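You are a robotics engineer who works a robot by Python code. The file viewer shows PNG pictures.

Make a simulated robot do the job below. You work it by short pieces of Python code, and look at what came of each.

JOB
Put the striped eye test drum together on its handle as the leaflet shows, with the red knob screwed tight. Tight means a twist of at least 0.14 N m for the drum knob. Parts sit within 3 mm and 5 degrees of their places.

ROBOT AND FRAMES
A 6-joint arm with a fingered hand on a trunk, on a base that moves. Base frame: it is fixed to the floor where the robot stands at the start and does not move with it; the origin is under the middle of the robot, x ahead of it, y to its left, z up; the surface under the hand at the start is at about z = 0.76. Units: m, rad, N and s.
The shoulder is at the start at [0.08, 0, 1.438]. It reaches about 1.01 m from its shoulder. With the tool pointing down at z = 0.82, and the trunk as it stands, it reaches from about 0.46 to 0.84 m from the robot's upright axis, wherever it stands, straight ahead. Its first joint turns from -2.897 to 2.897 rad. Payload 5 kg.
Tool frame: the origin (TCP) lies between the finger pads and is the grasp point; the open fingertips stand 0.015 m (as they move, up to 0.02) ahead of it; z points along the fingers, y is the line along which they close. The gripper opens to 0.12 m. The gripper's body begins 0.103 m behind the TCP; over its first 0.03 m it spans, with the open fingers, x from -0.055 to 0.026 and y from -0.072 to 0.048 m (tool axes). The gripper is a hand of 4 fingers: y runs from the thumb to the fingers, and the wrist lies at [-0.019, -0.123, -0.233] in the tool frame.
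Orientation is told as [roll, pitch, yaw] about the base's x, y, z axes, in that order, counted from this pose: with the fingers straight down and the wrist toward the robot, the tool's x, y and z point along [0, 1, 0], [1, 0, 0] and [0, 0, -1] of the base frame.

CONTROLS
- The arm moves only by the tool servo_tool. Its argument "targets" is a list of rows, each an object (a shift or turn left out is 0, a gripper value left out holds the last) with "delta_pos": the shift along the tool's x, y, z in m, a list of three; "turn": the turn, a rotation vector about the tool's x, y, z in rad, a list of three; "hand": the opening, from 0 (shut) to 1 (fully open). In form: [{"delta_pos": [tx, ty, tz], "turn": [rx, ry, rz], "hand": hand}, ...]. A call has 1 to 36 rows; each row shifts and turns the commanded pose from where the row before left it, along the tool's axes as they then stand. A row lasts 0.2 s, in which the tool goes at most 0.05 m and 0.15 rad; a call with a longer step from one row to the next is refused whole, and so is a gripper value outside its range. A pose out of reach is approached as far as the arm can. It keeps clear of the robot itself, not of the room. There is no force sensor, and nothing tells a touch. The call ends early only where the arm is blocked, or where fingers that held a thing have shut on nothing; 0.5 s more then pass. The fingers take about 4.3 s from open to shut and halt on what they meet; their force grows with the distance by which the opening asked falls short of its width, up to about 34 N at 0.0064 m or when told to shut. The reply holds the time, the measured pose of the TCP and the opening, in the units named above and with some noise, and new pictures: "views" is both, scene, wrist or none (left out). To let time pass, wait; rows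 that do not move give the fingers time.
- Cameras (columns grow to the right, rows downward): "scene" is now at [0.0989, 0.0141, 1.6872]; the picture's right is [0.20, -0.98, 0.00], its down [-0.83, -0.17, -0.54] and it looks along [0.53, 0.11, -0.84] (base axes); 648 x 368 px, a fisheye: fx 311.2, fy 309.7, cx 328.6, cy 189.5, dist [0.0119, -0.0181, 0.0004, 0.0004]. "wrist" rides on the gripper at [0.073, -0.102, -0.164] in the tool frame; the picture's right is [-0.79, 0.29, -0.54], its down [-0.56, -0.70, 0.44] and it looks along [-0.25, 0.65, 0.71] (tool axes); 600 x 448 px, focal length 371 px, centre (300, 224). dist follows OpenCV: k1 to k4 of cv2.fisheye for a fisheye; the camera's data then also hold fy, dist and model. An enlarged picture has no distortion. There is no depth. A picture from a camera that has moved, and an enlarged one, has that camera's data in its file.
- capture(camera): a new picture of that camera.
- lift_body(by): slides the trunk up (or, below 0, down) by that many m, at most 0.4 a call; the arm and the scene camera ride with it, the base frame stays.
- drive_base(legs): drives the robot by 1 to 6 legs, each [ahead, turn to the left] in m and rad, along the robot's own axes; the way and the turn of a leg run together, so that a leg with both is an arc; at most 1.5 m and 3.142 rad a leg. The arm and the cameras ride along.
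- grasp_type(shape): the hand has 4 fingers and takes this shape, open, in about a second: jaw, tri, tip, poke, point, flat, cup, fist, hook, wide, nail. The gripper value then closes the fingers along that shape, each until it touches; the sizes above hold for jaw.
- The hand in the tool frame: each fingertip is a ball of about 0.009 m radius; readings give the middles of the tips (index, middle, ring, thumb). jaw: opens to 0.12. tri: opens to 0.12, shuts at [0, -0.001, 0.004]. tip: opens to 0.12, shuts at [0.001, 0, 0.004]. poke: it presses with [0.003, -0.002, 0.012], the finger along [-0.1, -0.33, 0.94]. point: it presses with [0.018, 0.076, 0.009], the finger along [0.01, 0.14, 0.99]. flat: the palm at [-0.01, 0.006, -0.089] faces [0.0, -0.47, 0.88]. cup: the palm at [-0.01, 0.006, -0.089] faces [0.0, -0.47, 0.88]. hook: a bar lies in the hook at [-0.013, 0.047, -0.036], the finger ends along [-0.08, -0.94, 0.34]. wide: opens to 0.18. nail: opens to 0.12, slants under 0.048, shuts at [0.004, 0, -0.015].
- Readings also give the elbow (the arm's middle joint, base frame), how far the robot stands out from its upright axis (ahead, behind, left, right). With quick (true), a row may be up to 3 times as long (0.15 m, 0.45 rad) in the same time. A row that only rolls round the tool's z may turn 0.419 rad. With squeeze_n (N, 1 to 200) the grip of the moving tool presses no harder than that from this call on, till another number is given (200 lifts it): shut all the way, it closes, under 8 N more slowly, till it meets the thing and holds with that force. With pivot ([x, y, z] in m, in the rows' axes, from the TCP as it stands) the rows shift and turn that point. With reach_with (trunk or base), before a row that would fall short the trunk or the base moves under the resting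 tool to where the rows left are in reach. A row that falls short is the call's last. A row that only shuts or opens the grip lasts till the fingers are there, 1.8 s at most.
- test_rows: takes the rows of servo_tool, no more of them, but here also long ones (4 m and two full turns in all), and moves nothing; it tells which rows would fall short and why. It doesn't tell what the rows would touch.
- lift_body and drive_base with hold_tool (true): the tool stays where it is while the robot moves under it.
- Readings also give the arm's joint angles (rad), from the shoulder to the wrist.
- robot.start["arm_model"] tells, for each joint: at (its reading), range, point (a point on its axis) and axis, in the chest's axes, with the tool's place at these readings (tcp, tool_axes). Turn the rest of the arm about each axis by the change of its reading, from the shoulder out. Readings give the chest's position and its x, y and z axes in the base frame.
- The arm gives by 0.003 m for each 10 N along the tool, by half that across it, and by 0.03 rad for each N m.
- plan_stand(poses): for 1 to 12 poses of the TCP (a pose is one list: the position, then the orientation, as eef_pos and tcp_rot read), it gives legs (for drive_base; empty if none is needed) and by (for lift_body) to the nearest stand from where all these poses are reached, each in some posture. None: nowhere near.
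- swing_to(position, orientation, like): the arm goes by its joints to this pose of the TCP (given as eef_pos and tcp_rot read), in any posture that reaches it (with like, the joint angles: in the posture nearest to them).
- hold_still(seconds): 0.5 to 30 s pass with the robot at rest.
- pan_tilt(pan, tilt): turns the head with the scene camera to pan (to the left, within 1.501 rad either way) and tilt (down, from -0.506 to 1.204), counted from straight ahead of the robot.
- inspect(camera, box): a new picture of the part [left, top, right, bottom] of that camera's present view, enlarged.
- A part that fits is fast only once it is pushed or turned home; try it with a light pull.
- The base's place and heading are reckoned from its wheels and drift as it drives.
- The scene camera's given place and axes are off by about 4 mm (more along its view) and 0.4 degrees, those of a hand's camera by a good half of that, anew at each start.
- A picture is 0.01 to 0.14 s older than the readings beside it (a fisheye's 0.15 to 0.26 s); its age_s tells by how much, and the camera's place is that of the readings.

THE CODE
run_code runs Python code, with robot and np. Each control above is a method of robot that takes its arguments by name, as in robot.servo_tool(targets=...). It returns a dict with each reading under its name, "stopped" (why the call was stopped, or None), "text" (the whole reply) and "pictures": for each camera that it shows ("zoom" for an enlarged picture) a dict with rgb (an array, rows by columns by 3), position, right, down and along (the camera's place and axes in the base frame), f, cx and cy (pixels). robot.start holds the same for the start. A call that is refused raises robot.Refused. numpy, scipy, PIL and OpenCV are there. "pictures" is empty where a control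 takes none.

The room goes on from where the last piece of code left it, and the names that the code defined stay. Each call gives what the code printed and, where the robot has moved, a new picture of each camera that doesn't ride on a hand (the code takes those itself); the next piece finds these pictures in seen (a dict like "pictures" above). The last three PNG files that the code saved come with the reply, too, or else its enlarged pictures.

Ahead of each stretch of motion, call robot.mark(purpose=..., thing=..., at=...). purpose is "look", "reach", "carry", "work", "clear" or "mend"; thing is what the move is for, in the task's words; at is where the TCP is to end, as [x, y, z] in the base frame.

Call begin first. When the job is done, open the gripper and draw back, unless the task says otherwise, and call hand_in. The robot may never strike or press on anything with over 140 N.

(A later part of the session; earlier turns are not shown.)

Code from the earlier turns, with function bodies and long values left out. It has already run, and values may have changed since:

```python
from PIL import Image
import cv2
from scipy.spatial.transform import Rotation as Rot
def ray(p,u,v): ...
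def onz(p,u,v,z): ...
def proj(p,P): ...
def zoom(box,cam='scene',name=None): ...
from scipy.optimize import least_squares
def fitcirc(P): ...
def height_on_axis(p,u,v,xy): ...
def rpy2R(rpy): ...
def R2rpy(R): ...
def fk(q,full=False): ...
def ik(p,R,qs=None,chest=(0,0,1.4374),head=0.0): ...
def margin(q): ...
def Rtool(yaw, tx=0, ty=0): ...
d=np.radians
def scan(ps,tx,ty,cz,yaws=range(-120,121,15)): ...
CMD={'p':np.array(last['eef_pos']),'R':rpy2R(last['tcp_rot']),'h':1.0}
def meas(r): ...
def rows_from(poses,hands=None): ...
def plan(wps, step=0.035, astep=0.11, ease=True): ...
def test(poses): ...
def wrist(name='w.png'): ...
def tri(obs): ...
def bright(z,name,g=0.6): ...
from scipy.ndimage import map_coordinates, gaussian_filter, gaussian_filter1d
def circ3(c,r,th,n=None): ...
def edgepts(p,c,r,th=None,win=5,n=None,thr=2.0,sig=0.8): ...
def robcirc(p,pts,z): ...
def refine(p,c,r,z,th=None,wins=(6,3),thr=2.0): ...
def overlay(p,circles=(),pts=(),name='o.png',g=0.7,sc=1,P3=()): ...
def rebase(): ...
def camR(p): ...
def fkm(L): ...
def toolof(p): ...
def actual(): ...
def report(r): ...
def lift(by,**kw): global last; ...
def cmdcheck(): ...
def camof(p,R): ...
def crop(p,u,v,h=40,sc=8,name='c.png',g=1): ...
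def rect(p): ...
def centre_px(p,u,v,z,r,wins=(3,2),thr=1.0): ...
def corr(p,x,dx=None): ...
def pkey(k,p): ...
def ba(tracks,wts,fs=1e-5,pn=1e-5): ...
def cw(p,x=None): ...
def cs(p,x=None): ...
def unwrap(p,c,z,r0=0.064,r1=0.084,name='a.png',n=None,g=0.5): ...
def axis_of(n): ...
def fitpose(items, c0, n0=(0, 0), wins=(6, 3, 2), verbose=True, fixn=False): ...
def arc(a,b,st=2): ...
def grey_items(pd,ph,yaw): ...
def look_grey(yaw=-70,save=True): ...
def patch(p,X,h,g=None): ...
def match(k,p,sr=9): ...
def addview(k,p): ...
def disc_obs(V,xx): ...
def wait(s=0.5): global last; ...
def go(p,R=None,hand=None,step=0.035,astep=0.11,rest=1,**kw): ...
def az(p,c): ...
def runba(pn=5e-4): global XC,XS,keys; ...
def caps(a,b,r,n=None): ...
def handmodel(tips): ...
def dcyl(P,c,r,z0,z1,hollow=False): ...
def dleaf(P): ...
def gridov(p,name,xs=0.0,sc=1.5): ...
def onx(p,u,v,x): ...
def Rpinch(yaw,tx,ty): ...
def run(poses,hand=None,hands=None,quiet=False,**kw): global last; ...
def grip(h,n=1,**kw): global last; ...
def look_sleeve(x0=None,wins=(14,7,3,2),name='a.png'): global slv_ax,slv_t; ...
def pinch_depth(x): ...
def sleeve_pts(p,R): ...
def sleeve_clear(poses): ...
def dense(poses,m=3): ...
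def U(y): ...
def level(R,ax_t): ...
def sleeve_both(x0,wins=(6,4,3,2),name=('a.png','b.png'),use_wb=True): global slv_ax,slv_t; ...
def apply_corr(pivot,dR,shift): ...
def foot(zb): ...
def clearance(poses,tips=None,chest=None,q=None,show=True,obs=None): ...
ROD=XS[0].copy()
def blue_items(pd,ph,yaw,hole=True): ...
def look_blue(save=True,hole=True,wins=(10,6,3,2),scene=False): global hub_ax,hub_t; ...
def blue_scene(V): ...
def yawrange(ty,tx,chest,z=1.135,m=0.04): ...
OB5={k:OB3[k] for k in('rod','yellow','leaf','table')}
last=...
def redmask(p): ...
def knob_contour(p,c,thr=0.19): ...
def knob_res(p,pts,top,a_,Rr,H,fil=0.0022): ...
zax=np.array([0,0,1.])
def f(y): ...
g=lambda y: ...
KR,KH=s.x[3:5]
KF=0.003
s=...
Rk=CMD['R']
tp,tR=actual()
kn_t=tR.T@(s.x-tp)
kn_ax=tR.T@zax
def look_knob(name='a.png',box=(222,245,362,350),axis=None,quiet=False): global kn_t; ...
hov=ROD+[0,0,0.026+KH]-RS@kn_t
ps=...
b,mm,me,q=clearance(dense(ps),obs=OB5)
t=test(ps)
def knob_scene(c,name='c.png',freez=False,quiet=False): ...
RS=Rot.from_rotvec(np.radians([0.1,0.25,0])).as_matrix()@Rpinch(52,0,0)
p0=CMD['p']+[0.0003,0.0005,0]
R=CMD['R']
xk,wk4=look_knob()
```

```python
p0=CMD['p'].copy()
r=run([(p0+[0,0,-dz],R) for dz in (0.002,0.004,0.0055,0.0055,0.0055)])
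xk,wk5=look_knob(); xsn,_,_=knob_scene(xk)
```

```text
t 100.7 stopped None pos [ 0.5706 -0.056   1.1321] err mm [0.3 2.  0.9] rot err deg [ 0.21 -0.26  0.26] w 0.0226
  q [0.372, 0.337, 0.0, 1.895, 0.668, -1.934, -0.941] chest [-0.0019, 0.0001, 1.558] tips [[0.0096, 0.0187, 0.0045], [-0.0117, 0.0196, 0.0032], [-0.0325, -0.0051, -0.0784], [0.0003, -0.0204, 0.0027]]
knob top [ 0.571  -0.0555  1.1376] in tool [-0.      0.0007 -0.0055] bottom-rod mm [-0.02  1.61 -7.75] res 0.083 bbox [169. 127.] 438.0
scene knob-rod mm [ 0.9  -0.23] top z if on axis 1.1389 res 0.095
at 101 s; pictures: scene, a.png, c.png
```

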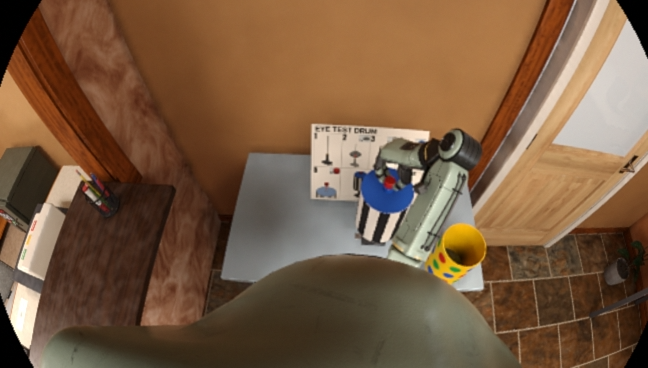

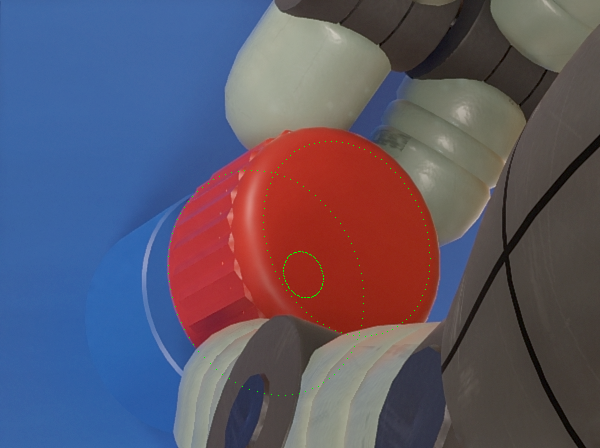

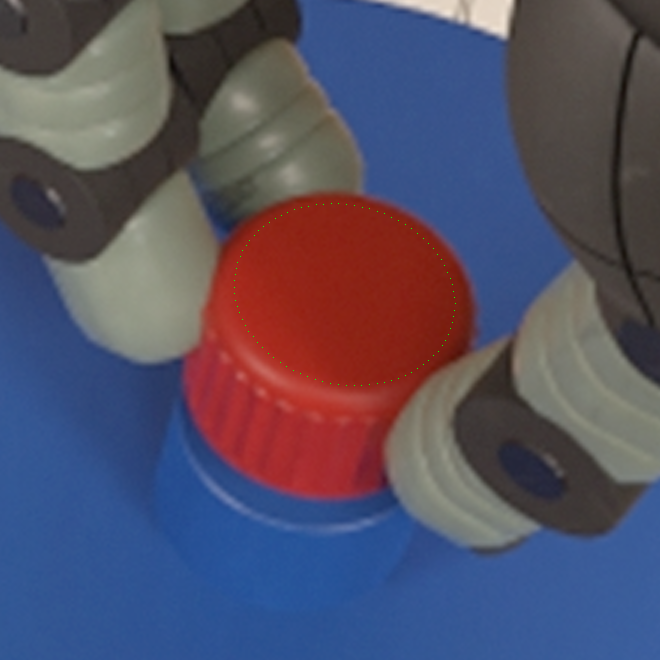

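```python
AXIS=np.array([0.5709,-0.0574])
def kpose(yaw,z):
    R=Rot.from_rotvec(np.radians([0.0,0.2,0])).as_matrix()@Rpinch(yaw,0,0)
    return np.r_[AXIS,z]-R@np.array([0,0.0007,0]),R
def sweep(y0,y1,z0,z1,step=8.2):
    n=int(np.ceil(abs(y1-y0)/step))+1; wv=np.ones(n); wv[0]=wv[-1]=0.5; t=np.cumsum(wv)/wv.sum()
    return [kpose(y0+(y1-y0)*a,z0+(z1-z0)*a) for a in t]
zc=CMD['p'][2]; print(zc)
ps=sweep(52,-60,zc+0.0005,zc+0.0003); OB6={k:OB5[k] for k in('yellow','leaf','drum')}
b,mm,me,q=clearance(ps,obs=OB6); t=test(ps)
if 'every row is in reach' in t['text']:
    robot.mark(purpose='work',thing='red knob',at=[float(x) for x in ps[-1][0]])
    r=run(ps+[ps[-1]])
    xk,wk6=look_knob(axis=zax)
    zoom([345,150,435,240],name='b.png')
```

```text
1.131180892143967
margin 0.09 ikerr 0.0 {'yellow': (0.242, 'middle', 13), 'leaf': (0.266, 'ring', 0), 'drum': (0.02, 'index', 14)}
every row is in reach
fingertips at the last pose, as now bent (base frame): [[0.588, -0.069, 1.127], [0.569, -0.08, 1.127], [0.539, -0.069, 1.209], [0.56, -0.039, 1.128]]
t 104.1 stopped None pos [ 0.5713 -0.0558  1.1329] err mm [0.8 0.9 1.4] rot err deg [ 0.07 -0.6   0.24] w 0.0225
  q [-0.096, 0.232, 0.0, 2.056, -0.618, -1.908, 0.819] chest [0.0004, 0.0007, 1.5576] tips [[0.0108, 0.0195, 0.004], [-0.0117, 0.0196, 0.0032], [-0.0325, -0.0051, -0.0784], [0.0003, -0.0204, 0.0027]]
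knob top [ 0.5725 -0.0561  1.1387] in tool [ 0.0009  0.0008 -0.0059] bottom-rod mm [ 1.49  1.02 -6.57] res 0.086 bbox [165. 120.] 435.0
at 104 s; pictures: scene, a.png, b.png
```

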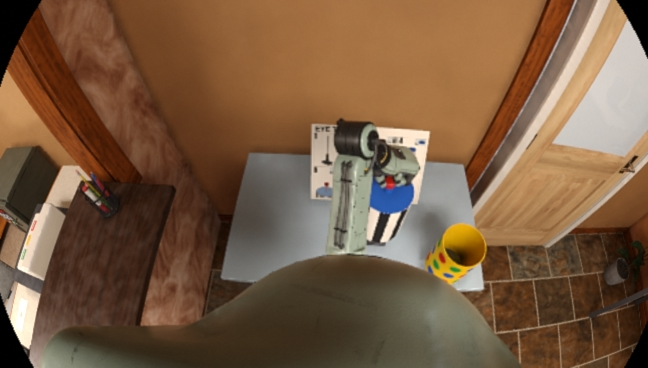

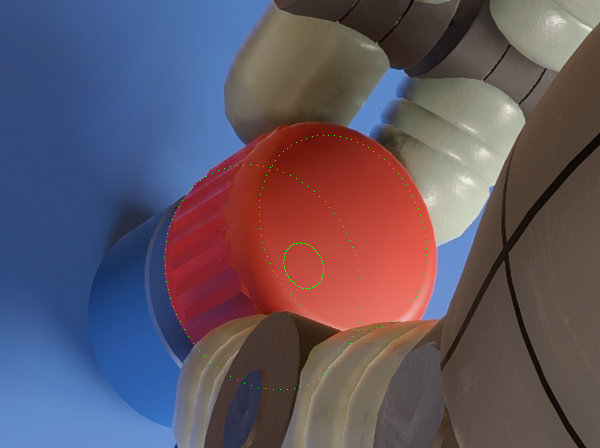

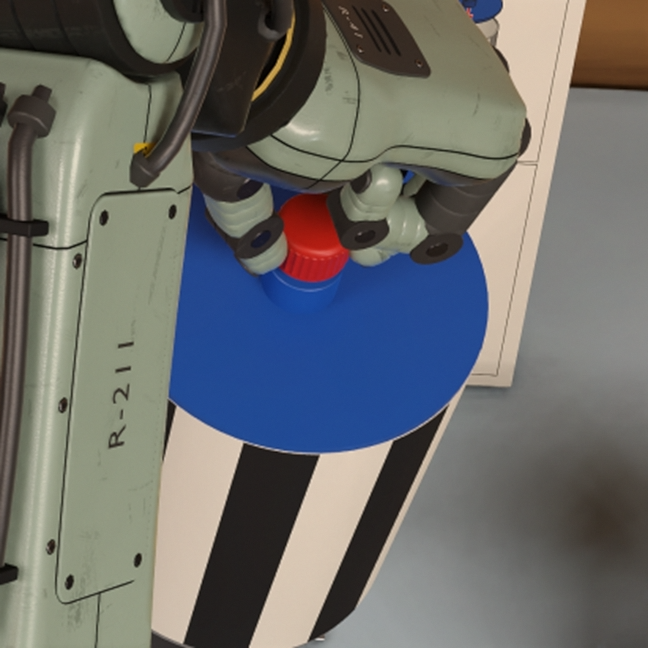

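```python
def gap(sk=None,azs=(150,185),show=None):
    if sk is None: sk=zoom([375,160,405,190])
    p=cs(sk); zs_=np.arange(1.104,1.128,0.0001); th=arc(*azs,1)
    uv=np.array([proj(p,circ3(np.r_[ROD[:2],z],0.015,th)) for z in zs_]).astype(np.float32)
    im=cv2.remap(p['rgb'].astype(np.float32),uv[...,0],uv[...,1],cv2.INTER_CUBIC).mean(1)
    rb=im[:,0]-im[:,2]; mid=(rb[-30:].mean()+rb[:30].mean())/2; i=np.argmax(rb>mid); zk=np.interp(mid,rb[i-1:i+1],zs_[i-1:i+1])
    gch=gaussian_filter1d(im[:,1],2); j=np.argmax(gch[:i]); 
    print('knob bottom z %.4f hub edge z %.4f gap mm %.2f'%(zk,zs_[j],(zk-zs_[j])*1000))
    if show:
        u,v=proj(p,ROD-[0,0,.004])[0]; crop(p,u,v,80,4,show)
    return zk-zs_[j],zk
gap()
grip(0.38)
zc=1.1335
ps=sweep(-60,53,zc,zc,step=8.4)
# pure-roll return: no shift, so rows may be longer
def roll_to(y1,step=16,hand=None,**kw):
    y0=np.degrees(np.arctan2(CMD['R'][1,1],CMD['R'][0,1])); n=int(np.ceil(abs(y1-y0)/step))+1; wv=np.ones(n); wv[0]=wv[-1]=0.5; t=np.cumsum(wv)/wv.sum()
    return [(CMD['p'].copy(),CMD['R']@Rot.from_euler('z',-d(y1-y0)*a).as_matrix()) for a in t]
def windback(y1,z):
    ps=roll_to(y1); ps[-1]=kpose(y1,z); return run(ps+[ps[-1]])
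r=windback(53,zc)
xk,wk7=look_knob(axis=zax); gap(show='b.png')
```

```text
knob bottom z 1.1196 hub edge z 1.1135 gap mm 6.09
t 105.6 stopped None pos [ 0.5693 -0.0578  1.1306] err mm [-1.3 -1.  -0.9] rot err deg [-0.09 -0.27  0.19] w 0.0461
  q [-0.096, 0.23, 0.0, 2.053, -0.62, -1.909, 0.817] chest [0.0002, 0.0005, 1.5576] tips [[0.0108, 0.0315, 0.0054], [-0.0113, 0.032, 0.0052], [-0.0326, -0.0087, -0.0666], [0.0004, -0.0331, 0.0028]]
t 107.9 stopped None pos [ 0.5709 -0.0583  1.1321] err mm [ 0.4 -0.3 -1.4] rot err deg [-0.19 -0.24  0.18] w 0.0465
  q [0.372, 0.339, 0.0, 1.899, 0.67, -1.946, -0.953] chest [-0.0001, 0.0006, 1.5576] tips [[0.0108, 0.0315, 0.0054], [-0.0113, 0.032, 0.0052], [-0.0326, -0.0087, -0.0666], [0.0004, -0.0331, 0.0028]]
knob top [ 0.5731 -0.0573  1.1361] in tool [-0.0012  0.0022 -0.004 ] bottom-rod mm [ 2.13 -0.12 -9.21] res 0.145 bbox [175. 126.] 442.0
knob bottom z 1.1190 hub edge z 1.1129 gap mm 6.06
at 108 s; pictures: scene, a.png, b.png
```

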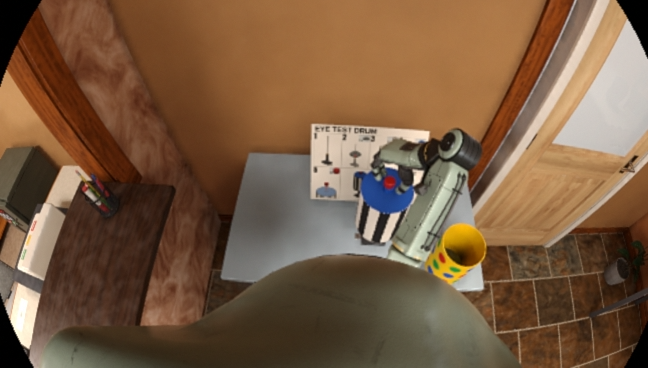

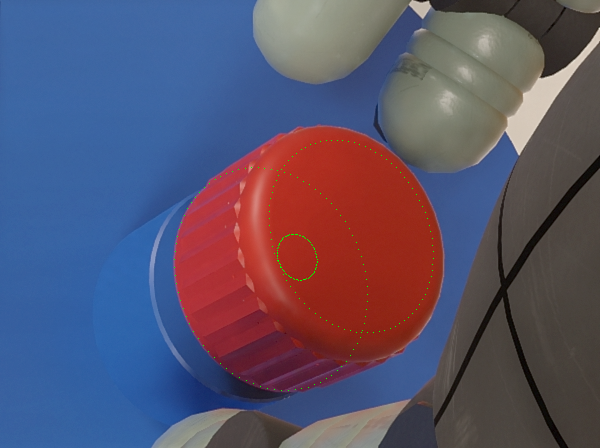

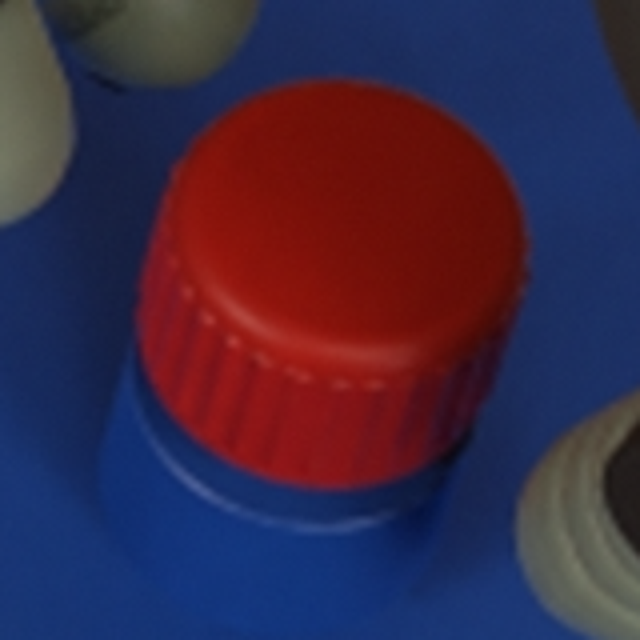

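```python
HIST=[]
def stroke(z,dz=0.0015,y0=53,y1=-62,sq=15,name=('a.png','b.png')):
    grip(0.12,squeeze_n=sq)
    wa=zoom((222,245,362,350),'wrist',name[0])
    ps=sweep(y0,y1,z-0.0008,z-dz); r=run(ps)
    wb_=zoom((222,245,362,350),'wrist',name[1]); g=gap()
    HIST.append((wa,wb_,g,r['fingertips'])); return g[0],r
g,r=stroke(zc)
grip(0.36); zc-=0.0004; windback(53,zc); gap()
g,r=stroke(zc); gap(show='c.png')
```

```text
t 109.4 stopped None pos [ 0.5702 -0.0566  1.1328] err mm [-0.3  1.4 -0.7] rot err deg [-0.09 -0.08  0.09] w 0.0248
  q [0.37, 0.339, 0.0, 1.897, 0.668, -1.944, -0.949] chest [0.0004, 0.0003, 1.5576] tips [[0.0113, 0.019, 0.0035], [-0.0111, 0.0213, 0.0039], [-0.0328, -0.0082, -0.0722], [-0.0002, -0.0205, 0.0028]]
t 113.1 stopped None pos [ 0.5718 -0.0561  1.132 ] err mm [1.3 0.7 0. ] rot err deg [ 0.02 -0.31  0.01] w 0.0232
  q [-0.103, 0.244, 0.0, 2.039, -0.637, -1.929, 0.848] chest [0.0011, 0.0004, 1.5584] tips [[0.0121, 0.0186, 0.0045], [-0.0121, 0.0196, 0.0056], [-0.0328, -0.0048, -0.0779], [0.0007, -0.0217, 0.0029]]
knob bottom z 1.1194 hub edge z 1.1137 gap mm 5.70
t 114.6 stopped None pos [ 0.5708 -0.0573  1.1317] err mm [ 0.2 -0.5 -0.3] rot err deg [ 0.02 -0.1   0.18] w 0.0424
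  q [-0.101, 0.243, 0.0, 2.04, -0.637, -1.929, 0.843] chest [0.0012, 0.0009, 1.5571] tips [[0.0106, 0.0303, 0.0043], [-0.0128, 0.0304, 0.0051], [-0.0329, -0.0076, -0.0658], [-0.0003, -0.0322, 0.003]]
t 116.8 stopped None pos [ 0.5706 -0.0581  1.1315] err mm [ 0.2 -0.2 -1.6] rot err deg [-0.21 -0.37  0.47] w 0.0424
  q [0.372, 0.337, 0.0, 1.897, 0.67, -1.944, -0.96] chest [0.0014, 0.0005, 1.5571] tips [[0.0106, 0.0303, 0.0043], [-0.0128, 0.0304, 0.0051], [-0.0329, -0.0076, -0.0658], [-0.0003, -0.0322, 0.003]]
knob bottom z 1.1189 hub edge z 1.1133 gap mm 5.64
t 118.1 stopped None pos [ 0.571  -0.0577  1.1305] err mm [ 0.6  0.2 -2.6] rot err deg [-0.13 -0.14  0.38] w 0.0247
  q [0.37, 0.337, 0.0, 1.895, 0.668, -1.944, -0.956] chest [0.0017, 0.0011, 1.5571] tips [[0.0121, 0.0184, 0.0042], [-0.0109, 0.02, 0.0048], [-0.0328, -0.0084, -0.0709], [0.0002, -0.0208, 0.0018]]
t 121.7 stopped None pos [ 0.5724 -0.0568  1.1303] err mm [ 1.8 -0.  -1.3] rot err deg [ 0.04 -0.42 -0.11] w 0.0227
  q [-0.103, 0.241, 0.0, 2.04, -0.637, -1.925, 0.852] chest [0.0031, -0.0, 1.5577] tips [[0.0114, 0.0176, 0.0055], [-0.0124, 0.019, 0.0048], [-0.0328, -0.0054, -0.0778], [0.0001, -0.0207, 0.0029]]
knob bottom z 1.1194 hub edge z 1.1142 gap mm 5.20
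knob bottom z 1.1194 hub edge z 1.1141 gap mm 5.30
at 122 s; pictures: scene, a.png, b.png, c.png
```

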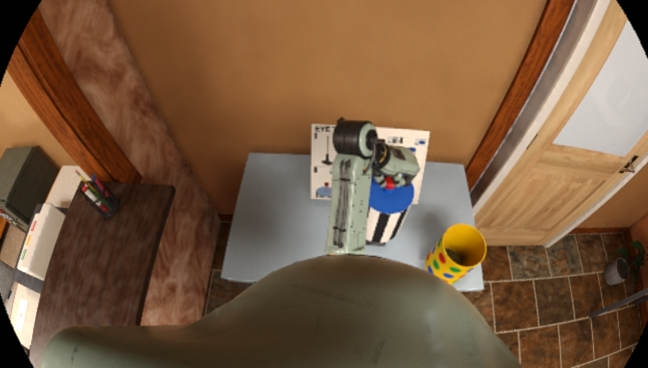

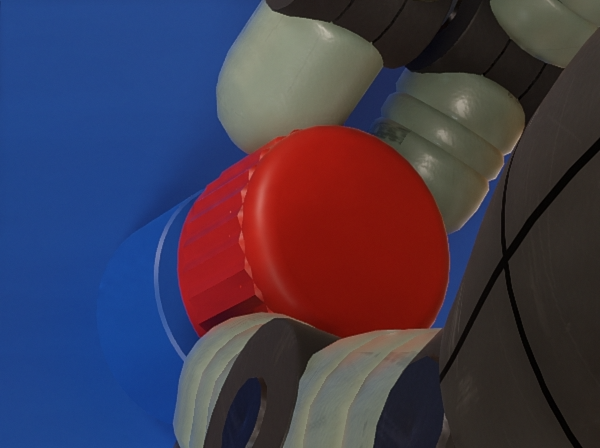

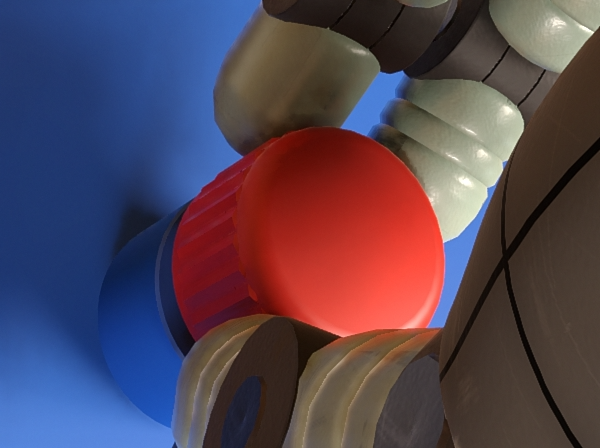

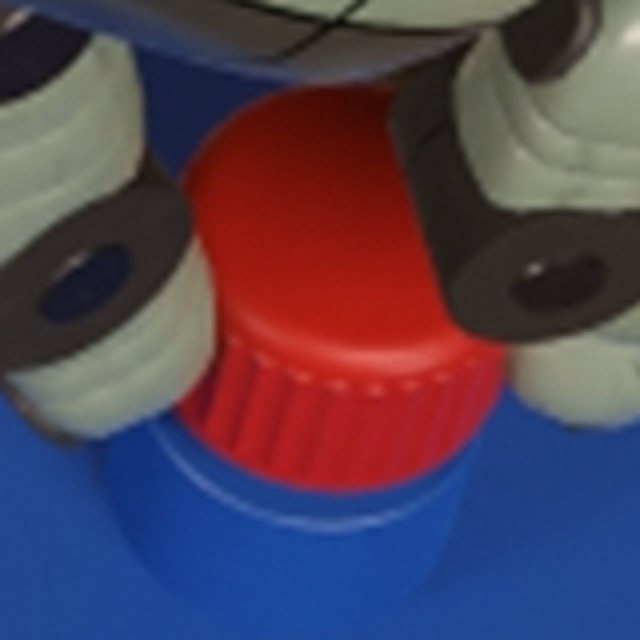

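```python
def gap(show=None,n=3,azs=(155,195)):
    zs_=np.arange(1.104,1.128,0.00005); th=arc(*azs,1); im=0
    for _ in range(n):
        p=cs(zoom([375,160,405,190])); uv=np.array([proj(p,circ3(np.r_[ROD[:2],z],0.015,th)) for z in zs_]).astype(np.float32)
        im=im+cv2.remap(p['rgb'].astype(np.float32),uv[...,0],uv[...,1],cv2.INTER_CUBIC).mean(1)/n
    rb=im[:,0]-im[:,2]; mid=(rb[-120:-60].mean()+rb[60:120].mean())/2; i=np.argmax(rb>mid); zk=np.interp(mid,rb[i-1:i+1],zs_[i-1:i+1])
    gch=gaussian_filter1d(im[:,1],5); j=np.argmax(gch[:i])
    # far edge of the knob's top against the disc: a second measure that lasts till contact
    zt=np.arange(1.124,1.146,0.00005); uv=np.array([proj(p,circ3(np.r_[ROD[:2],z],0.013,arc(-20,20,2))) for z in zt]).astype(np.float32)
    pr=cv2.remap(redmask(p).astype(np.float32),uv[...,0],uv[...,1],cv2.INTER_LINEAR).mean(1); k=np.argmax(pr<0.15)
    print('  gap mm %.2f  hub edge z %.4f  top-hub mm %.2f'%((zk-zs_[j])*1000,zs_[j],(zt[k]-zs_[j])*1000))
    if show:
        u,v=proj(p,ROD-[0,0,.004])[0]; crop(p,u,v,80,4,show)
    return zk-zs_[j],zk
def report(r):
    p,R=actual()
    print('t',r['clock'],r['stopped'],'err',np.round((p-CMD['p'])*1000,1),'rot',np.round(np.degrees(Rot.from_matrix(R@CMD['R'].T).as_rotvec()),2),'w',r['gripper_width'],'chest',r['chest position'],'tipx',[r['fingertips'][i][0] for i in(0,1,3)])
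AXIS=AXIS+[0.0006,0]
gprev=gap()[0]; NS=3
def cycle():
    global zc,gprev,NS
    grip(0.36); zc-=0.0004; r=windback(53,zc); gap()
    if r['stopped']: return False
    g,r=stroke(zc,dz=0.001); NS+=1; print('stroke',NS,'gain %.2f'%((gprev-g)*1000)); ok=(gprev-g)>0.00022 and not r['stopped']; gprev=g
    return ok
for i in range(4):
    if not cycle(): break
gap(show='c.png')
```

```text
gap mm 5.34  hub edge z 1.1141  top-hub mm 25.50
t 123.3 None err [-0.2 -1.6  0.6] rot [-0.05 -0.19  0.23] w 0.0427 chest [0.0008, -0.0001, 1.558] tipx [0.0108, -0.0115, -0.0002]
t 125.7 None err [-0.9  1.  -0.4] rot [-0.13 -0.37  0.46] w 0.0427 chest [0.0004, -0.0, 1.558] tipx [0.0108, -0.0115, -0.0002]
  gap mm 5.37  hub edge z 1.1127  top-hub mm 25.80
t 127.2 None err [-1.   0.3 -0.1] rot [-0.13 -0.25  0.23] w 0.0202 chest [0.0008, -0.0001, 1.558] tipx [0.0109, -0.0118, -0.0001]
t 130.9 None err [1.3 0.1 1.2] rot [-0.01 -0.06  0.13] w 0.0206 chest [0.0008, -0.0007, 1.5578] tipx [0.0109, -0.0118, 0.0007]
  gap mm 4.93  hub edge z 1.1135  top-hub mm 25.10
stroke 4 gain 0.40
t 132.3 None err [0.1 0.5 0.4] rot [-0.13 -0.17  0.16] w 0.0427 chest [0.0008, -0.0011, 1.559] tipx [0.0117, -0.0117, -0.0005]
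t 134.7 None err [-2.3 -1.   0.3] rot [-0.02 -0.51  0.1 ] w 0.0432 chest [0.0003, -0.001, 1.559] tipx [0.0117, -0.0117, -0.0005]
  gap mm 4.97  hub edge z 1.1128  top-hub mm 25.35
t 136.0 None err [-1.2 -0.3  0.1] rot [-0.08 -0.33  0.01] w 0.0248 chest [0.001, -0.001, 1.559] tipx [0.0109, -0.0115, -0.0001]
t 139.7 None err [-0.4  0.4  0.3] rot [-0.1  -0.17  0.06] w 0.0238 chest [0.0018, 0.0007, 1.5581] tipx [0.0117, -0.0115, -0.0001]
  gap mm 4.46  hub edge z 1.1138  top-hub mm 24.60
stroke 5 gain 0.48
t 141.2 None err [-1.9 -0.   1.5] rot [-0.01 -0.32  0.05] w 0.0437 chest [-0.0006, -0.0003, 1.559] tipx [0.011, -0.011, 0.0002]
t 143.7 None err [0.7 0.5 1.5] rot [ 0.04 -0.04  0.18] w 0.0438 chest [-0.001, -0.0003, 1.559] tipx [0.011, -0.011, 0.0002]
  gap mm 4.53  hub edge z 1.1133  top-hub mm 24.85
t 145.2 None err [0.8 0.5 2.6] rot [ 0.14 -0.23  0.23] w 0.0245 chest [-0.0005, -0.0003, 1.559] tipx [0.0106, -0.011, 0.0005]
t 148.7 None err [0.2 1.1 2.1] rot [-0.37 -0.6   0.19] w 0.0233 chest [0.0013, 0.0009, 1.5583] tipx [0.0106, -0.011, 0.0017]
  gap mm 4.13  hub edge z 1.1135  top-hub mm 24.75
stroke 6 gain 0.32
t 150.1 None err [-1.6  0.4  1.5] rot [-0.22 -0.16  0.36] w 0.0443 chest [-0.0001, -0.001, 1.5575] tipx [0.0107, -0.0109, -0.0001]
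t 152.6 None err [-0.6 -0.2  0.8] rot [ 0.03 -0.24  0.12] w 0.044 chest [-0.0004, -0.001, 1.5575] tipx [0.0107, -0.0109, -0.0001]
  gap mm 4.12  hub edge z 1.1135  top-hub mm 24.35
t 154.1 None err [0.7 0.9 0.9] rot [-0.03 -0.23 -0.01] w 0.0234 chest [0.0002, -0.0009, 1.5575] tipx [0.012, -0.0111, -0.0001]
t 157.8 None err [0.7 0.7 1. ] rot [-0.04 -0.2  -0.07] w 0.0221 chest [0.001, 0.0011, 1.5575] tipx [0.0122, -0.0111, 0.0008]
  gap mm 3.77  hub edge z 1.1132  top-hub mm 24.00
stroke 7 gain 0.36
  gap mm 3.77  hub edge z 1.1132  top-hub mm 24.00
at 158 s; pictures: scene, a.png, b.png, c.png
```

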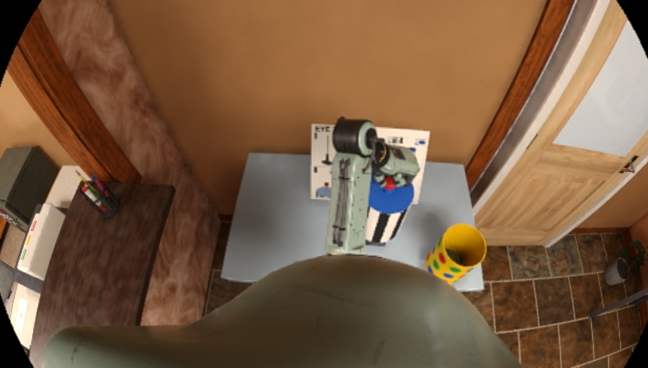

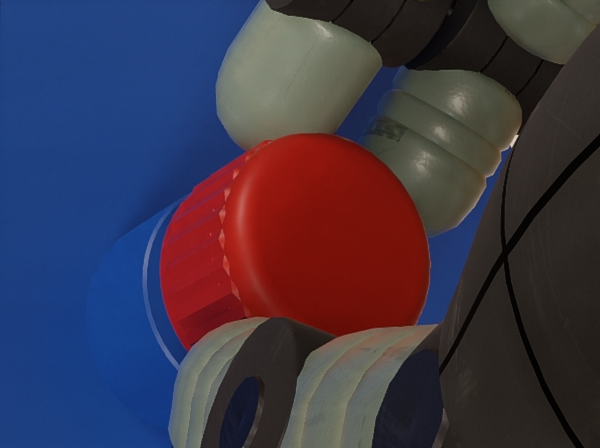

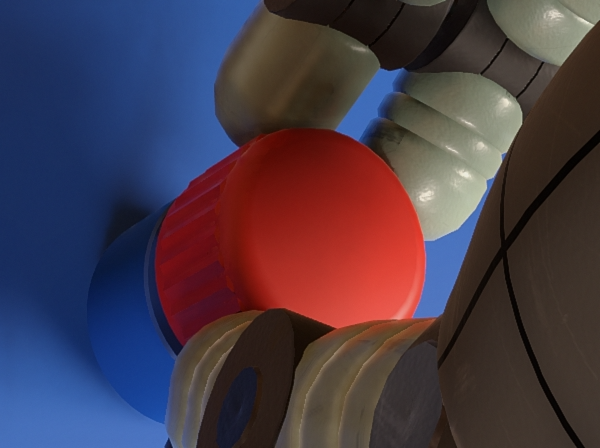

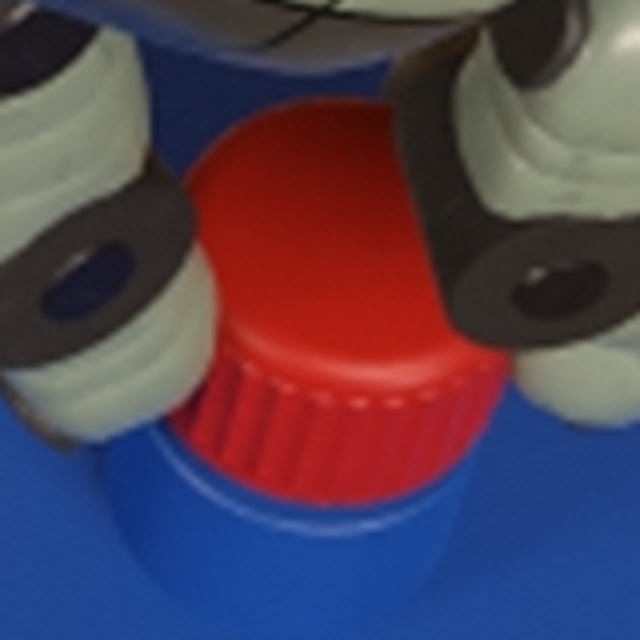

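```python
zc-=0.0007
for i in range(4):
    if not cycle(): break
gap(show='c.png')
```

```text
t 159.4 None err [-2.2  0.3  1.1] rot [-0.05 -0.22  0.01] w 0.044 chest [-0.0005, -0.0001, 1.5583] tipx [0.0106, -0.011, 0.0006]
t 161.7 None err [-0.1 -0.1  0.4] rot [-0.02 -0.2   0.51] w 0.044 chest [-0.0005, -0.0001, 1.5583] tipx [0.0106, -0.011, 0.0006]
  gap mm 3.72  hub edge z 1.1134  top-hub mm 24.10
t 163.2 None err [-0.2  0.2  0.5] rot [0.12 0.02 0.26] w 0.0217 chest [-0.0003, 0.0, 1.5583] tipx [0.011, -0.0107, -0.0003]
t 166.8 None err [0.4 1.7 0.8] rot [ 0.2  -0.48  0.06] w 0.0217 chest [0.002, 0.0006, 1.5572] tipx [0.0117, -0.0119, 0.0003]
  gap mm 3.29  hub edge z 1.1136  top-hub mm 23.80
stroke 8 gain 0.49
t 168.2 None err [-0.   1.1 -0.3] rot [ 0.1  -0.35  0.25] w 0.0441 chest [-0.0001, 0.0001, 1.5579] tipx [0.0115, -0.0109, -0.0002]
t 170.5 None err [ 0.4 -0.3  2. ] rot [-0.21 -0.17  0.54] w 0.0447 chest [-0.0001, 0.0001, 1.5579] tipx [0.0115, -0.0109, -0.0002]
  gap mm 3.40  hub edge z 1.1132  top-hub mm 23.75
t 171.8 None err [-0.1 -0.6  1.9] rot [-0.17 -0.08  0.34] w 0.0228 chest [-0.0004, 0.0001, 1.5579] tipx [0.0111, -0.0123, 0.0006]
t 175.4 None err [-1.6  1.6  2.5] rot [-0.02 -0.41 -0.28] w 0.0226 chest [0.0016, -0.0004, 1.5574] tipx [0.0111, -0.0123, 0.001]
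  gap mm 2.97  hub edge z 1.1137  top-hub mm 23.10
stroke 9 gain 0.32
t 176.9 None err [-1.1  1.1  1.5] rot [ 0.05 -0.28  0.01] w 0.0446 chest [0.0002, 0.0, 1.5576] tipx [0.0111, -0.0113, -0.0006]
t 179.3 None err [-1.2 -1.2  2. ] rot [ 0.26 -0.43  0.08] w 0.0446 chest [-0.0002, -0.0001, 1.5576] tipx [0.0111, -0.0113, -0.0006]
  gap mm 2.98  hub edge z 1.1129  top-hub mm 23.35
t 180.8 None err [0.2 0.3 1.7] rot [ 0.26 -0.38 -0.03] w 0.0228 chest [0.0005, 0.0003, 1.5576] tipx [0.0124, -0.0115, -0.0002]
t 184.4 None err [ 0.7 -0.8  1.8] rot [-0.22 -0.49  0.03] w 0.0224 chest [0.0015, 0.0002, 1.5572] tipx [0.0124, -0.0115, 0.0011]
  gap mm 2.53  hub edge z 1.1135  top-hub mm 22.75
stroke 10 gain 0.44
t 185.9 None err [-1.   1.2  1.4] rot [-0.24 -0.34  0.23] w 0.0444 chest [0.0, 0.0001, 1.5589] tipx [0.0112, -0.0111, 0.0003]
t 188.3 None err [-1.2  1.4  2.4] rot [ 0.07 -0.39  0.19] w 0.0446 chest [0.0007, 0.0001, 1.5584] tipx [0.0112, -0.0111, 0.0003]
  gap mm 2.58  hub edge z 1.1127  top-hub mm 22.95
t 189.8 None err [-1.4  1.   2.6] rot [ 0.1  -0.15 -0.07] w 0.0234 chest [-0.0002, 0.001, 1.5586] tipx [0.0114, -0.0109, -0.0001]
t 193.3 None err [1.4 1.2 3.6] rot [-0.28 -0.57  0.42] w 0.0246 chest [0.001, 0.0007, 1.5572] tipx [0.0105, -0.0112, 0.0013]
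  gap mm 2.18  hub edge z 1.1132  top-hub mm 22.80
stroke 11 gain 0.35
  gap mm 2.18  hub edge z 1.1132  top-hub mm 22.80
at 193 s; pictures: scene, a.png, b.png, c.png
```

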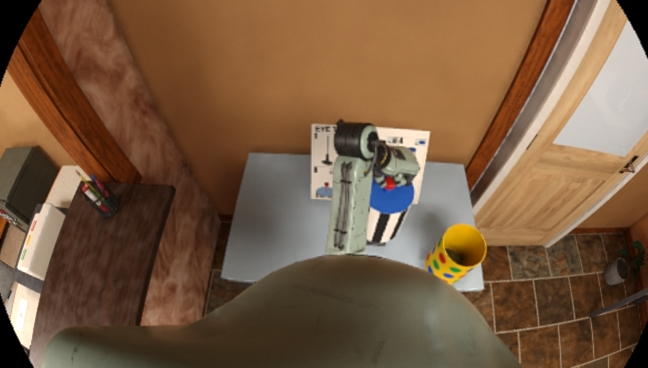

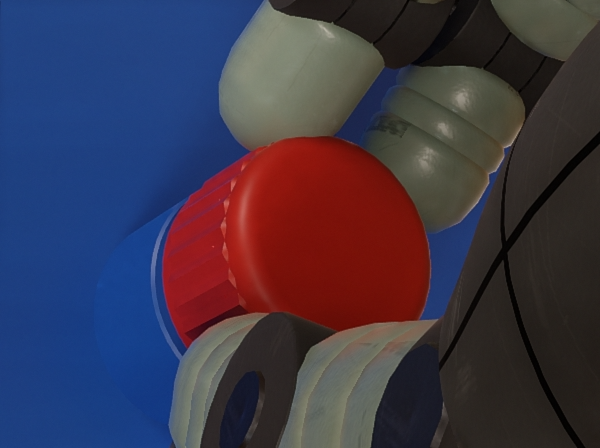

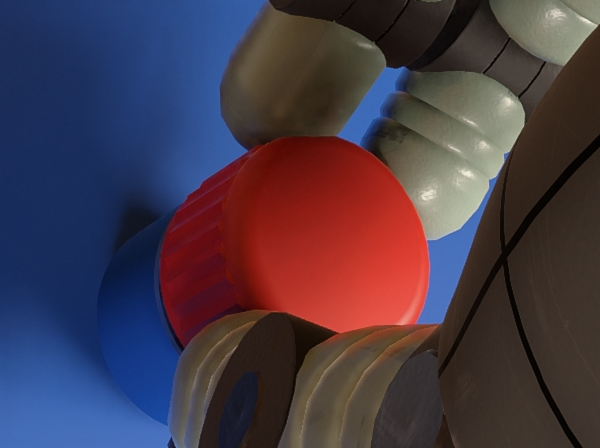

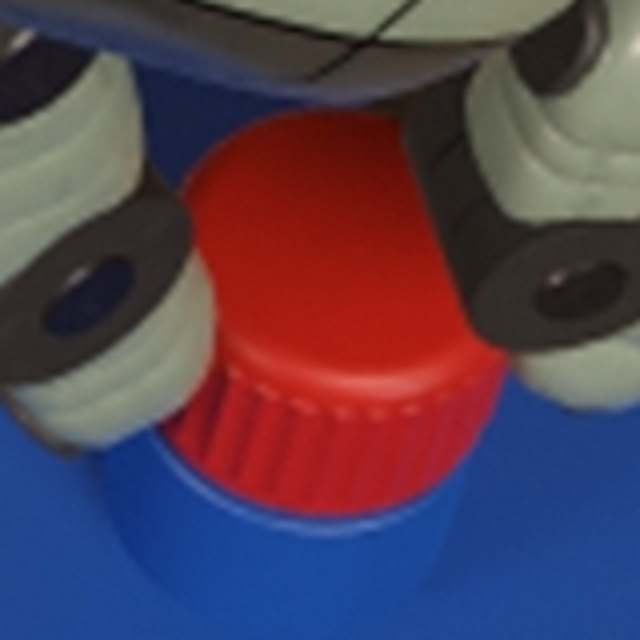

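```python
e=cmdcheck(); CMD['p']=CMD['p']+[0,0,min(max(e[2],0),0.002)]
for i in range(2):
    if not cycle(): break
gap(show='c.png')
```

```text
cmd offset mm [-0.8 -0.3  2. ]
t 194.7 None err [-0.9 -0.   0.6] rot [-0.23 -0.39 -0.16] w 0.0453 chest [0.0008, -0.0003, 1.557] tipx [0.0109, -0.0105, 0.0002]
t 197.1 None err [-1.8 -0.9 -0.5] rot [-0.09 -0.5   0.15] w 0.0451 chest [-0.0014, 0.0003, 1.5581] tipx [0.0109, -0.0105, 0.0002]
  gap mm 2.19  hub edge z 1.1129  top-hub mm 22.60
t 198.6 None err [0.3 0.2 0.2] rot [-0.1  -0.49  0.11] w 0.0258 chest [0.0002, -0.0008, 1.5579] tipx [0.0115, -0.0119, 0.001]
t 202.1 None err [ 0.7  1.1 -1.2] rot [-0.2  -0.58  0.15] w 0.0228 chest [0.0006, 0.0, 1.5572] tipx [0.0114, -0.0112, 0.001]
  gap mm 1.75  hub edge z 1.1134  top-hub mm 21.85
stroke 12 gain 0.43
t 203.6 None err [-0.9  0.5 -0. ] rot [-0.19 -0.41  0.43] w 0.0437 chest [-0.0006, -0.0009, 1.5594] tipx [0.0107, -0.0113, -0.0005]
t 206.0 None err [-0.7 -0.1  1.5] rot [ 0.01 -0.42  0.08] w 0.044 chest [-0.0003, -0.0013, 1.5586] tipx [0.0124, -0.0113, -0.0005]
  gap mm 1.81  hub edge z 1.1130  top-hub mm 22.20
t 207.5 None err [-0.9 -0.4  0.6] rot [ 0.02 -0.34  0.12] w 0.0219 chest [-0.0008, 0.0004, 1.558] tipx [0.0111, -0.0121, 0.0002]
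t 211.2 None err [-4.2 -3.4  1. ] rot [-0.01 -0.14  0.34] w 0.0187 chest [-0.0003, -0.0006, 1.5572] tipx [0.0122, -0.0113, -0.0054]
  gap mm 1.33  hub edge z 1.1139  top-hub mm 18.65
stroke 13 gain 0.42
  gap mm 1.33  hub edge z 1.1139  top-hub mm 18.65
at 211 s; pictures: scene, a.png, b.png, c.png
```

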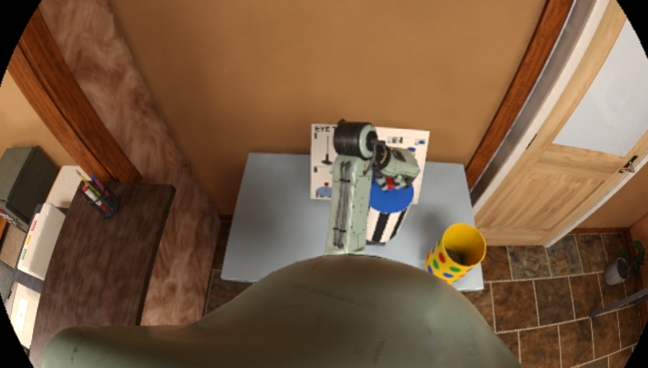

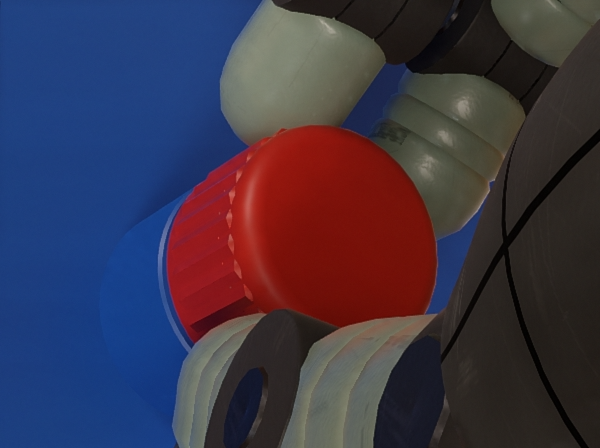

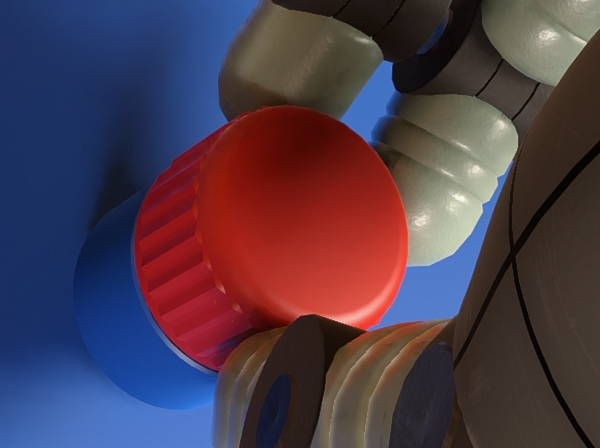

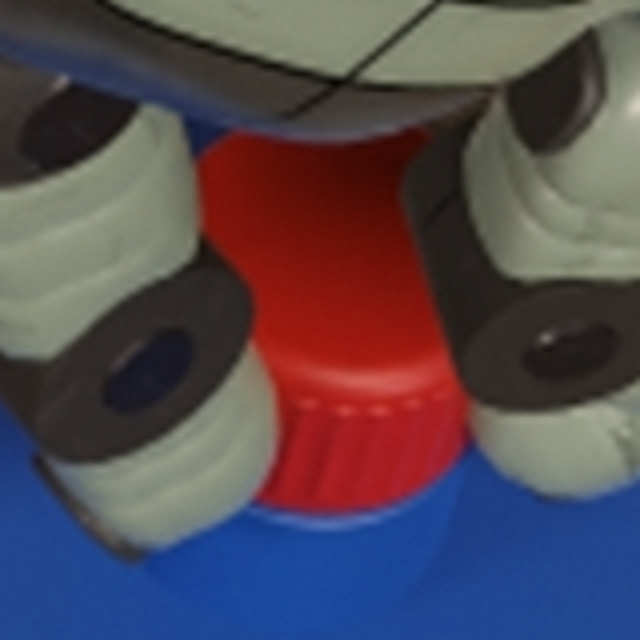

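```python
print(last['fingertips'],last['joint angles'])
def ribs(name=None):
    global kn_t
    tp,tR=actual(); kn_t=tR.T@(np.r_[ROD[:2]+[0.0006,0.0003],1.1335]-tp)
    x,wk=look_knob(None,axis=zax,quiet=True); p=cw(wk); a0=az(p,x)+180
    th=np.arange(np.floor(a0)-65,np.floor(a0)+5,0.25); zs_=np.arange(-0.016,-0.001,0.0001)
    uv=np.array([proj(p,circ3(x+[0,0,z],0.0151,np.radians(th))) for z in zs_[::-1]]).astype(np.float32)
    im=cv2.remap(p['rgb'],uv[...,0],uv[...,1],cv2.INTER_CUBIC)
    pr=im[50:90].astype(float).sum(2).mean(0); pr=pr-gaussian_filter1d(pr,24); wv=np.hanning(len(pr))
    amp={N:np.sum(pr*wv*np.exp(-1j*N*np.radians(th))) for N in (24,28,30,32,36)}
    yaw=np.degrees(np.arctan2(tR[1,1],tR[0,1]))
    print('hand yaw %.2f'%yaw,'knob in tool',kn_t,{N:(round(abs(a)),round(float((-np.degrees(np.angle(a))/N)%(360/N)),1)) for N,a in amp.items()})
    canvas=np.zeros((len(zs_),720,3),np.uint8); i0=int(((th[0]+20)%360)*4); canvas[:,i0:i0+len(th)]=im[:,:720-i0]
    return canvas,wk
RB_=[ribs()[0]]
grip(0.38); RB_.append(ribs()[0])
e=cmdcheck(); CMD['p']=CMD['p']+e*0.7
r=windback(-10,zc-0.0005); c,wk=ribs(); RB_.append(c); Image.fromarray(wk['rgb']).save('a.png')
Image.fromarray(np.vstack(RB_)).save('b.png')
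```

```text
[[0.0122, 0.0199, 0.0042], [-0.0113, 0.0161, 0.0037], [-0.0331, -0.005, -0.0788], [-0.0054, -0.0197, 0.0039]] [-0.096, 0.23, 0.0, 2.042, -0.632, -1.916, 0.845]
hand yaw -61.66 knob in tool [ 0.0054  0.0002 -0.006 ] {24: (1151, 9.7), 28: (1150, 3.4), 30: (874, 7.3), 32: (654, 11.1), 36: (459, 7.1)}
t 212.9 None err [-1.1 -0.   1.1] rot [ 0.12 -0.27  0.19] w 0.0475 chest [-0.0002, -0.0004, 1.5584] tipx [0.0106, -0.0112, 0.0004]
hand yaw -61.81 knob in tool [ 0.0028  0.0008 -0.0045] {24: (271, 7.8), 28: (370, 12.4), 30: (342, 2.5), 32: (252, 5.1), 36: (83, 8.0)}
cmd offset mm [-0.9 -0.5  0.6]
t 214.3 None err [-1.4  1.2 -0.5] rot [-0.29 -0.11  0.44] w 0.0476 chest [-0.0002, -0.0007, 1.5584] tipx [0.0106, -0.0112, 0.0004]
hand yaw -9.56 knob in tool [ 0.0004  0.0019 -0.0057] {24: (365, 11.7), 28: (511, 12.6), 30: (466, 7.1), 32: (381, 2.5), 36: (199, 5.1)}
at 214 s; pictures: scene, a.png, b.png
```

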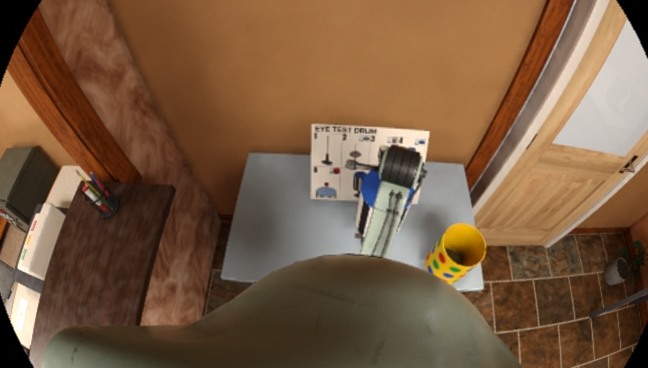

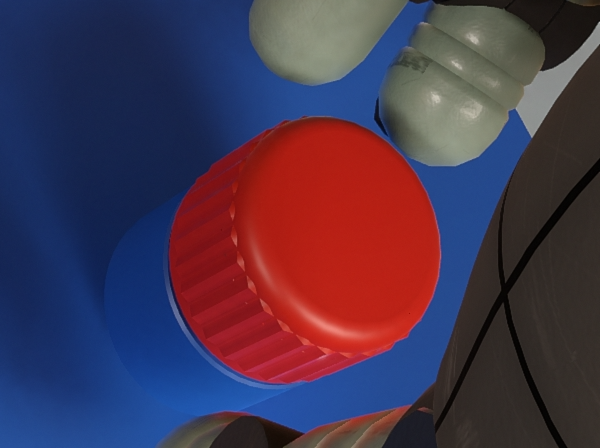

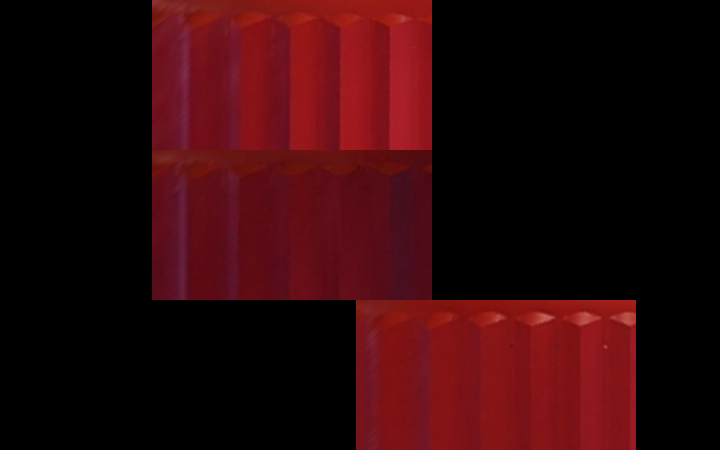

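```python
zt0=zc-0.0005
def step_tw(y):
    r=run([kpose(y+4,zt0),kpose(y,zt0),kpose(y,zt0)]); c,wk=ribs(); RB_.append(c)
    qi,_=ik(CMD['p'],CMD['R'],r['joint angles'],r['chest position']); print('   tips',[r['fingertips'][i][:2] for i in(0,1,3)],'dq mrad',((np.array(r['joint angles'])-qi)*1000).round(0))
    Image.fromarray(wk['rgb']).save('a.png'); Image.fromarray(np.vstack([c[:110] for c in RB_[2:]])).save('b.png'); return r
grip(0.05,squeeze_n=28); RB_.append(ribs()[0])
qi,_=ik(CMD['p'],CMD['R'],last['joint angles'],last['chest position']); print('   tips',[last['fingertips'][i][:2] for i in(0,1,3)],'dq mrad',((np.array(last['joint angles'])-qi)*1000).round(0))
for y in (-18,-26,-34):
    r=step_tw(y)
    if r['stopped'] or abs(r['fingertips'][3][0])>0.007: break
```

```text
t 216.5 None err [-0.6  0.8 -1.8] rot [-0.22 -0.34  0.18] w 0.0198 chest [-0.0005, -0.0001, 1.5591] tipx [0.0127, -0.0115, 0.0002]
hand yaw -9.82 knob in tool [ 0.0005  0.001  -0.0068] {24: (323, 12.4), 28: (396, 12.8), 30: (359, 7.1), 32: (294, 2.2), 36: (136, 4.0)}
   tips [[0.0127, 0.0195], [-0.0115, 0.0188], [0.0002, -0.02]] dq mrad [ 0. -5.  0.  7. -0.  4. -2.]
t 217.3 None err [-0.2  0.5 -1.1] rot [-0.   -0.53  0.34] w 0.0191 chest [0.0017, 0.0003, 1.5579] tipx [0.012, -0.0115, -0.0025]
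hand yaw -17.66 knob in tool [-0.0003  0.0008 -0.0069] {24: (444, 15.0), 28: (649, 0.9), 30: (623, 7.3), 32: (521, 1.7), 36: (238, 2.4)}
   tips [[0.012, 0.0166], [-0.0115, 0.0188], [-0.0025, -0.0202]] dq mrad [ 2. -7.  0.  1.  6. 13. -1.]
t 218.1 None err [ 1.3  1.3 -1.5] rot [ 0.22 -0.54  0.41] w 0.019 chest [0.002, 0.0006, 1.5579] tipx [0.0119, -0.0121, -0.0045]
hand yaw -25.59 knob in tool [-0.0008  0.0008 -0.0069] {24: (493, 1.3), 28: (713, 1.2), 30: (669, 7.3), 32: (540, 1.4), 36: (222, 1.8)}
   tips [[0.0119, 0.0157], [-0.0121, 0.02], [-0.0045, -0.0206]] dq mrad [ 2. -5.  0.  1.  8. 14. -0.]
t 219.2 None err [ 0.8  2.7 -0.7] rot [ 0.2  -0.34  1.05] w 0.0182 chest [0.0019, 0.0005, 1.5579] tipx [0.0138, -0.0126, -0.0056]
hand yaw -32.95 knob in tool [-0.0006  0.001  -0.007 ] {24: (595, 2.8), 28: (853, 1.2), 30: (803, 6.7), 32: (658, 0.4), 36: (296, 9.9)}
   tips [[0.0138, 0.0159], [-0.0126, 0.0199], [-0.0056, -0.0188]] dq mrad [ 4. -3.  0. -0. 16. 11. -9.]
at 219 s; pictures: scene, a.png, b.png
```

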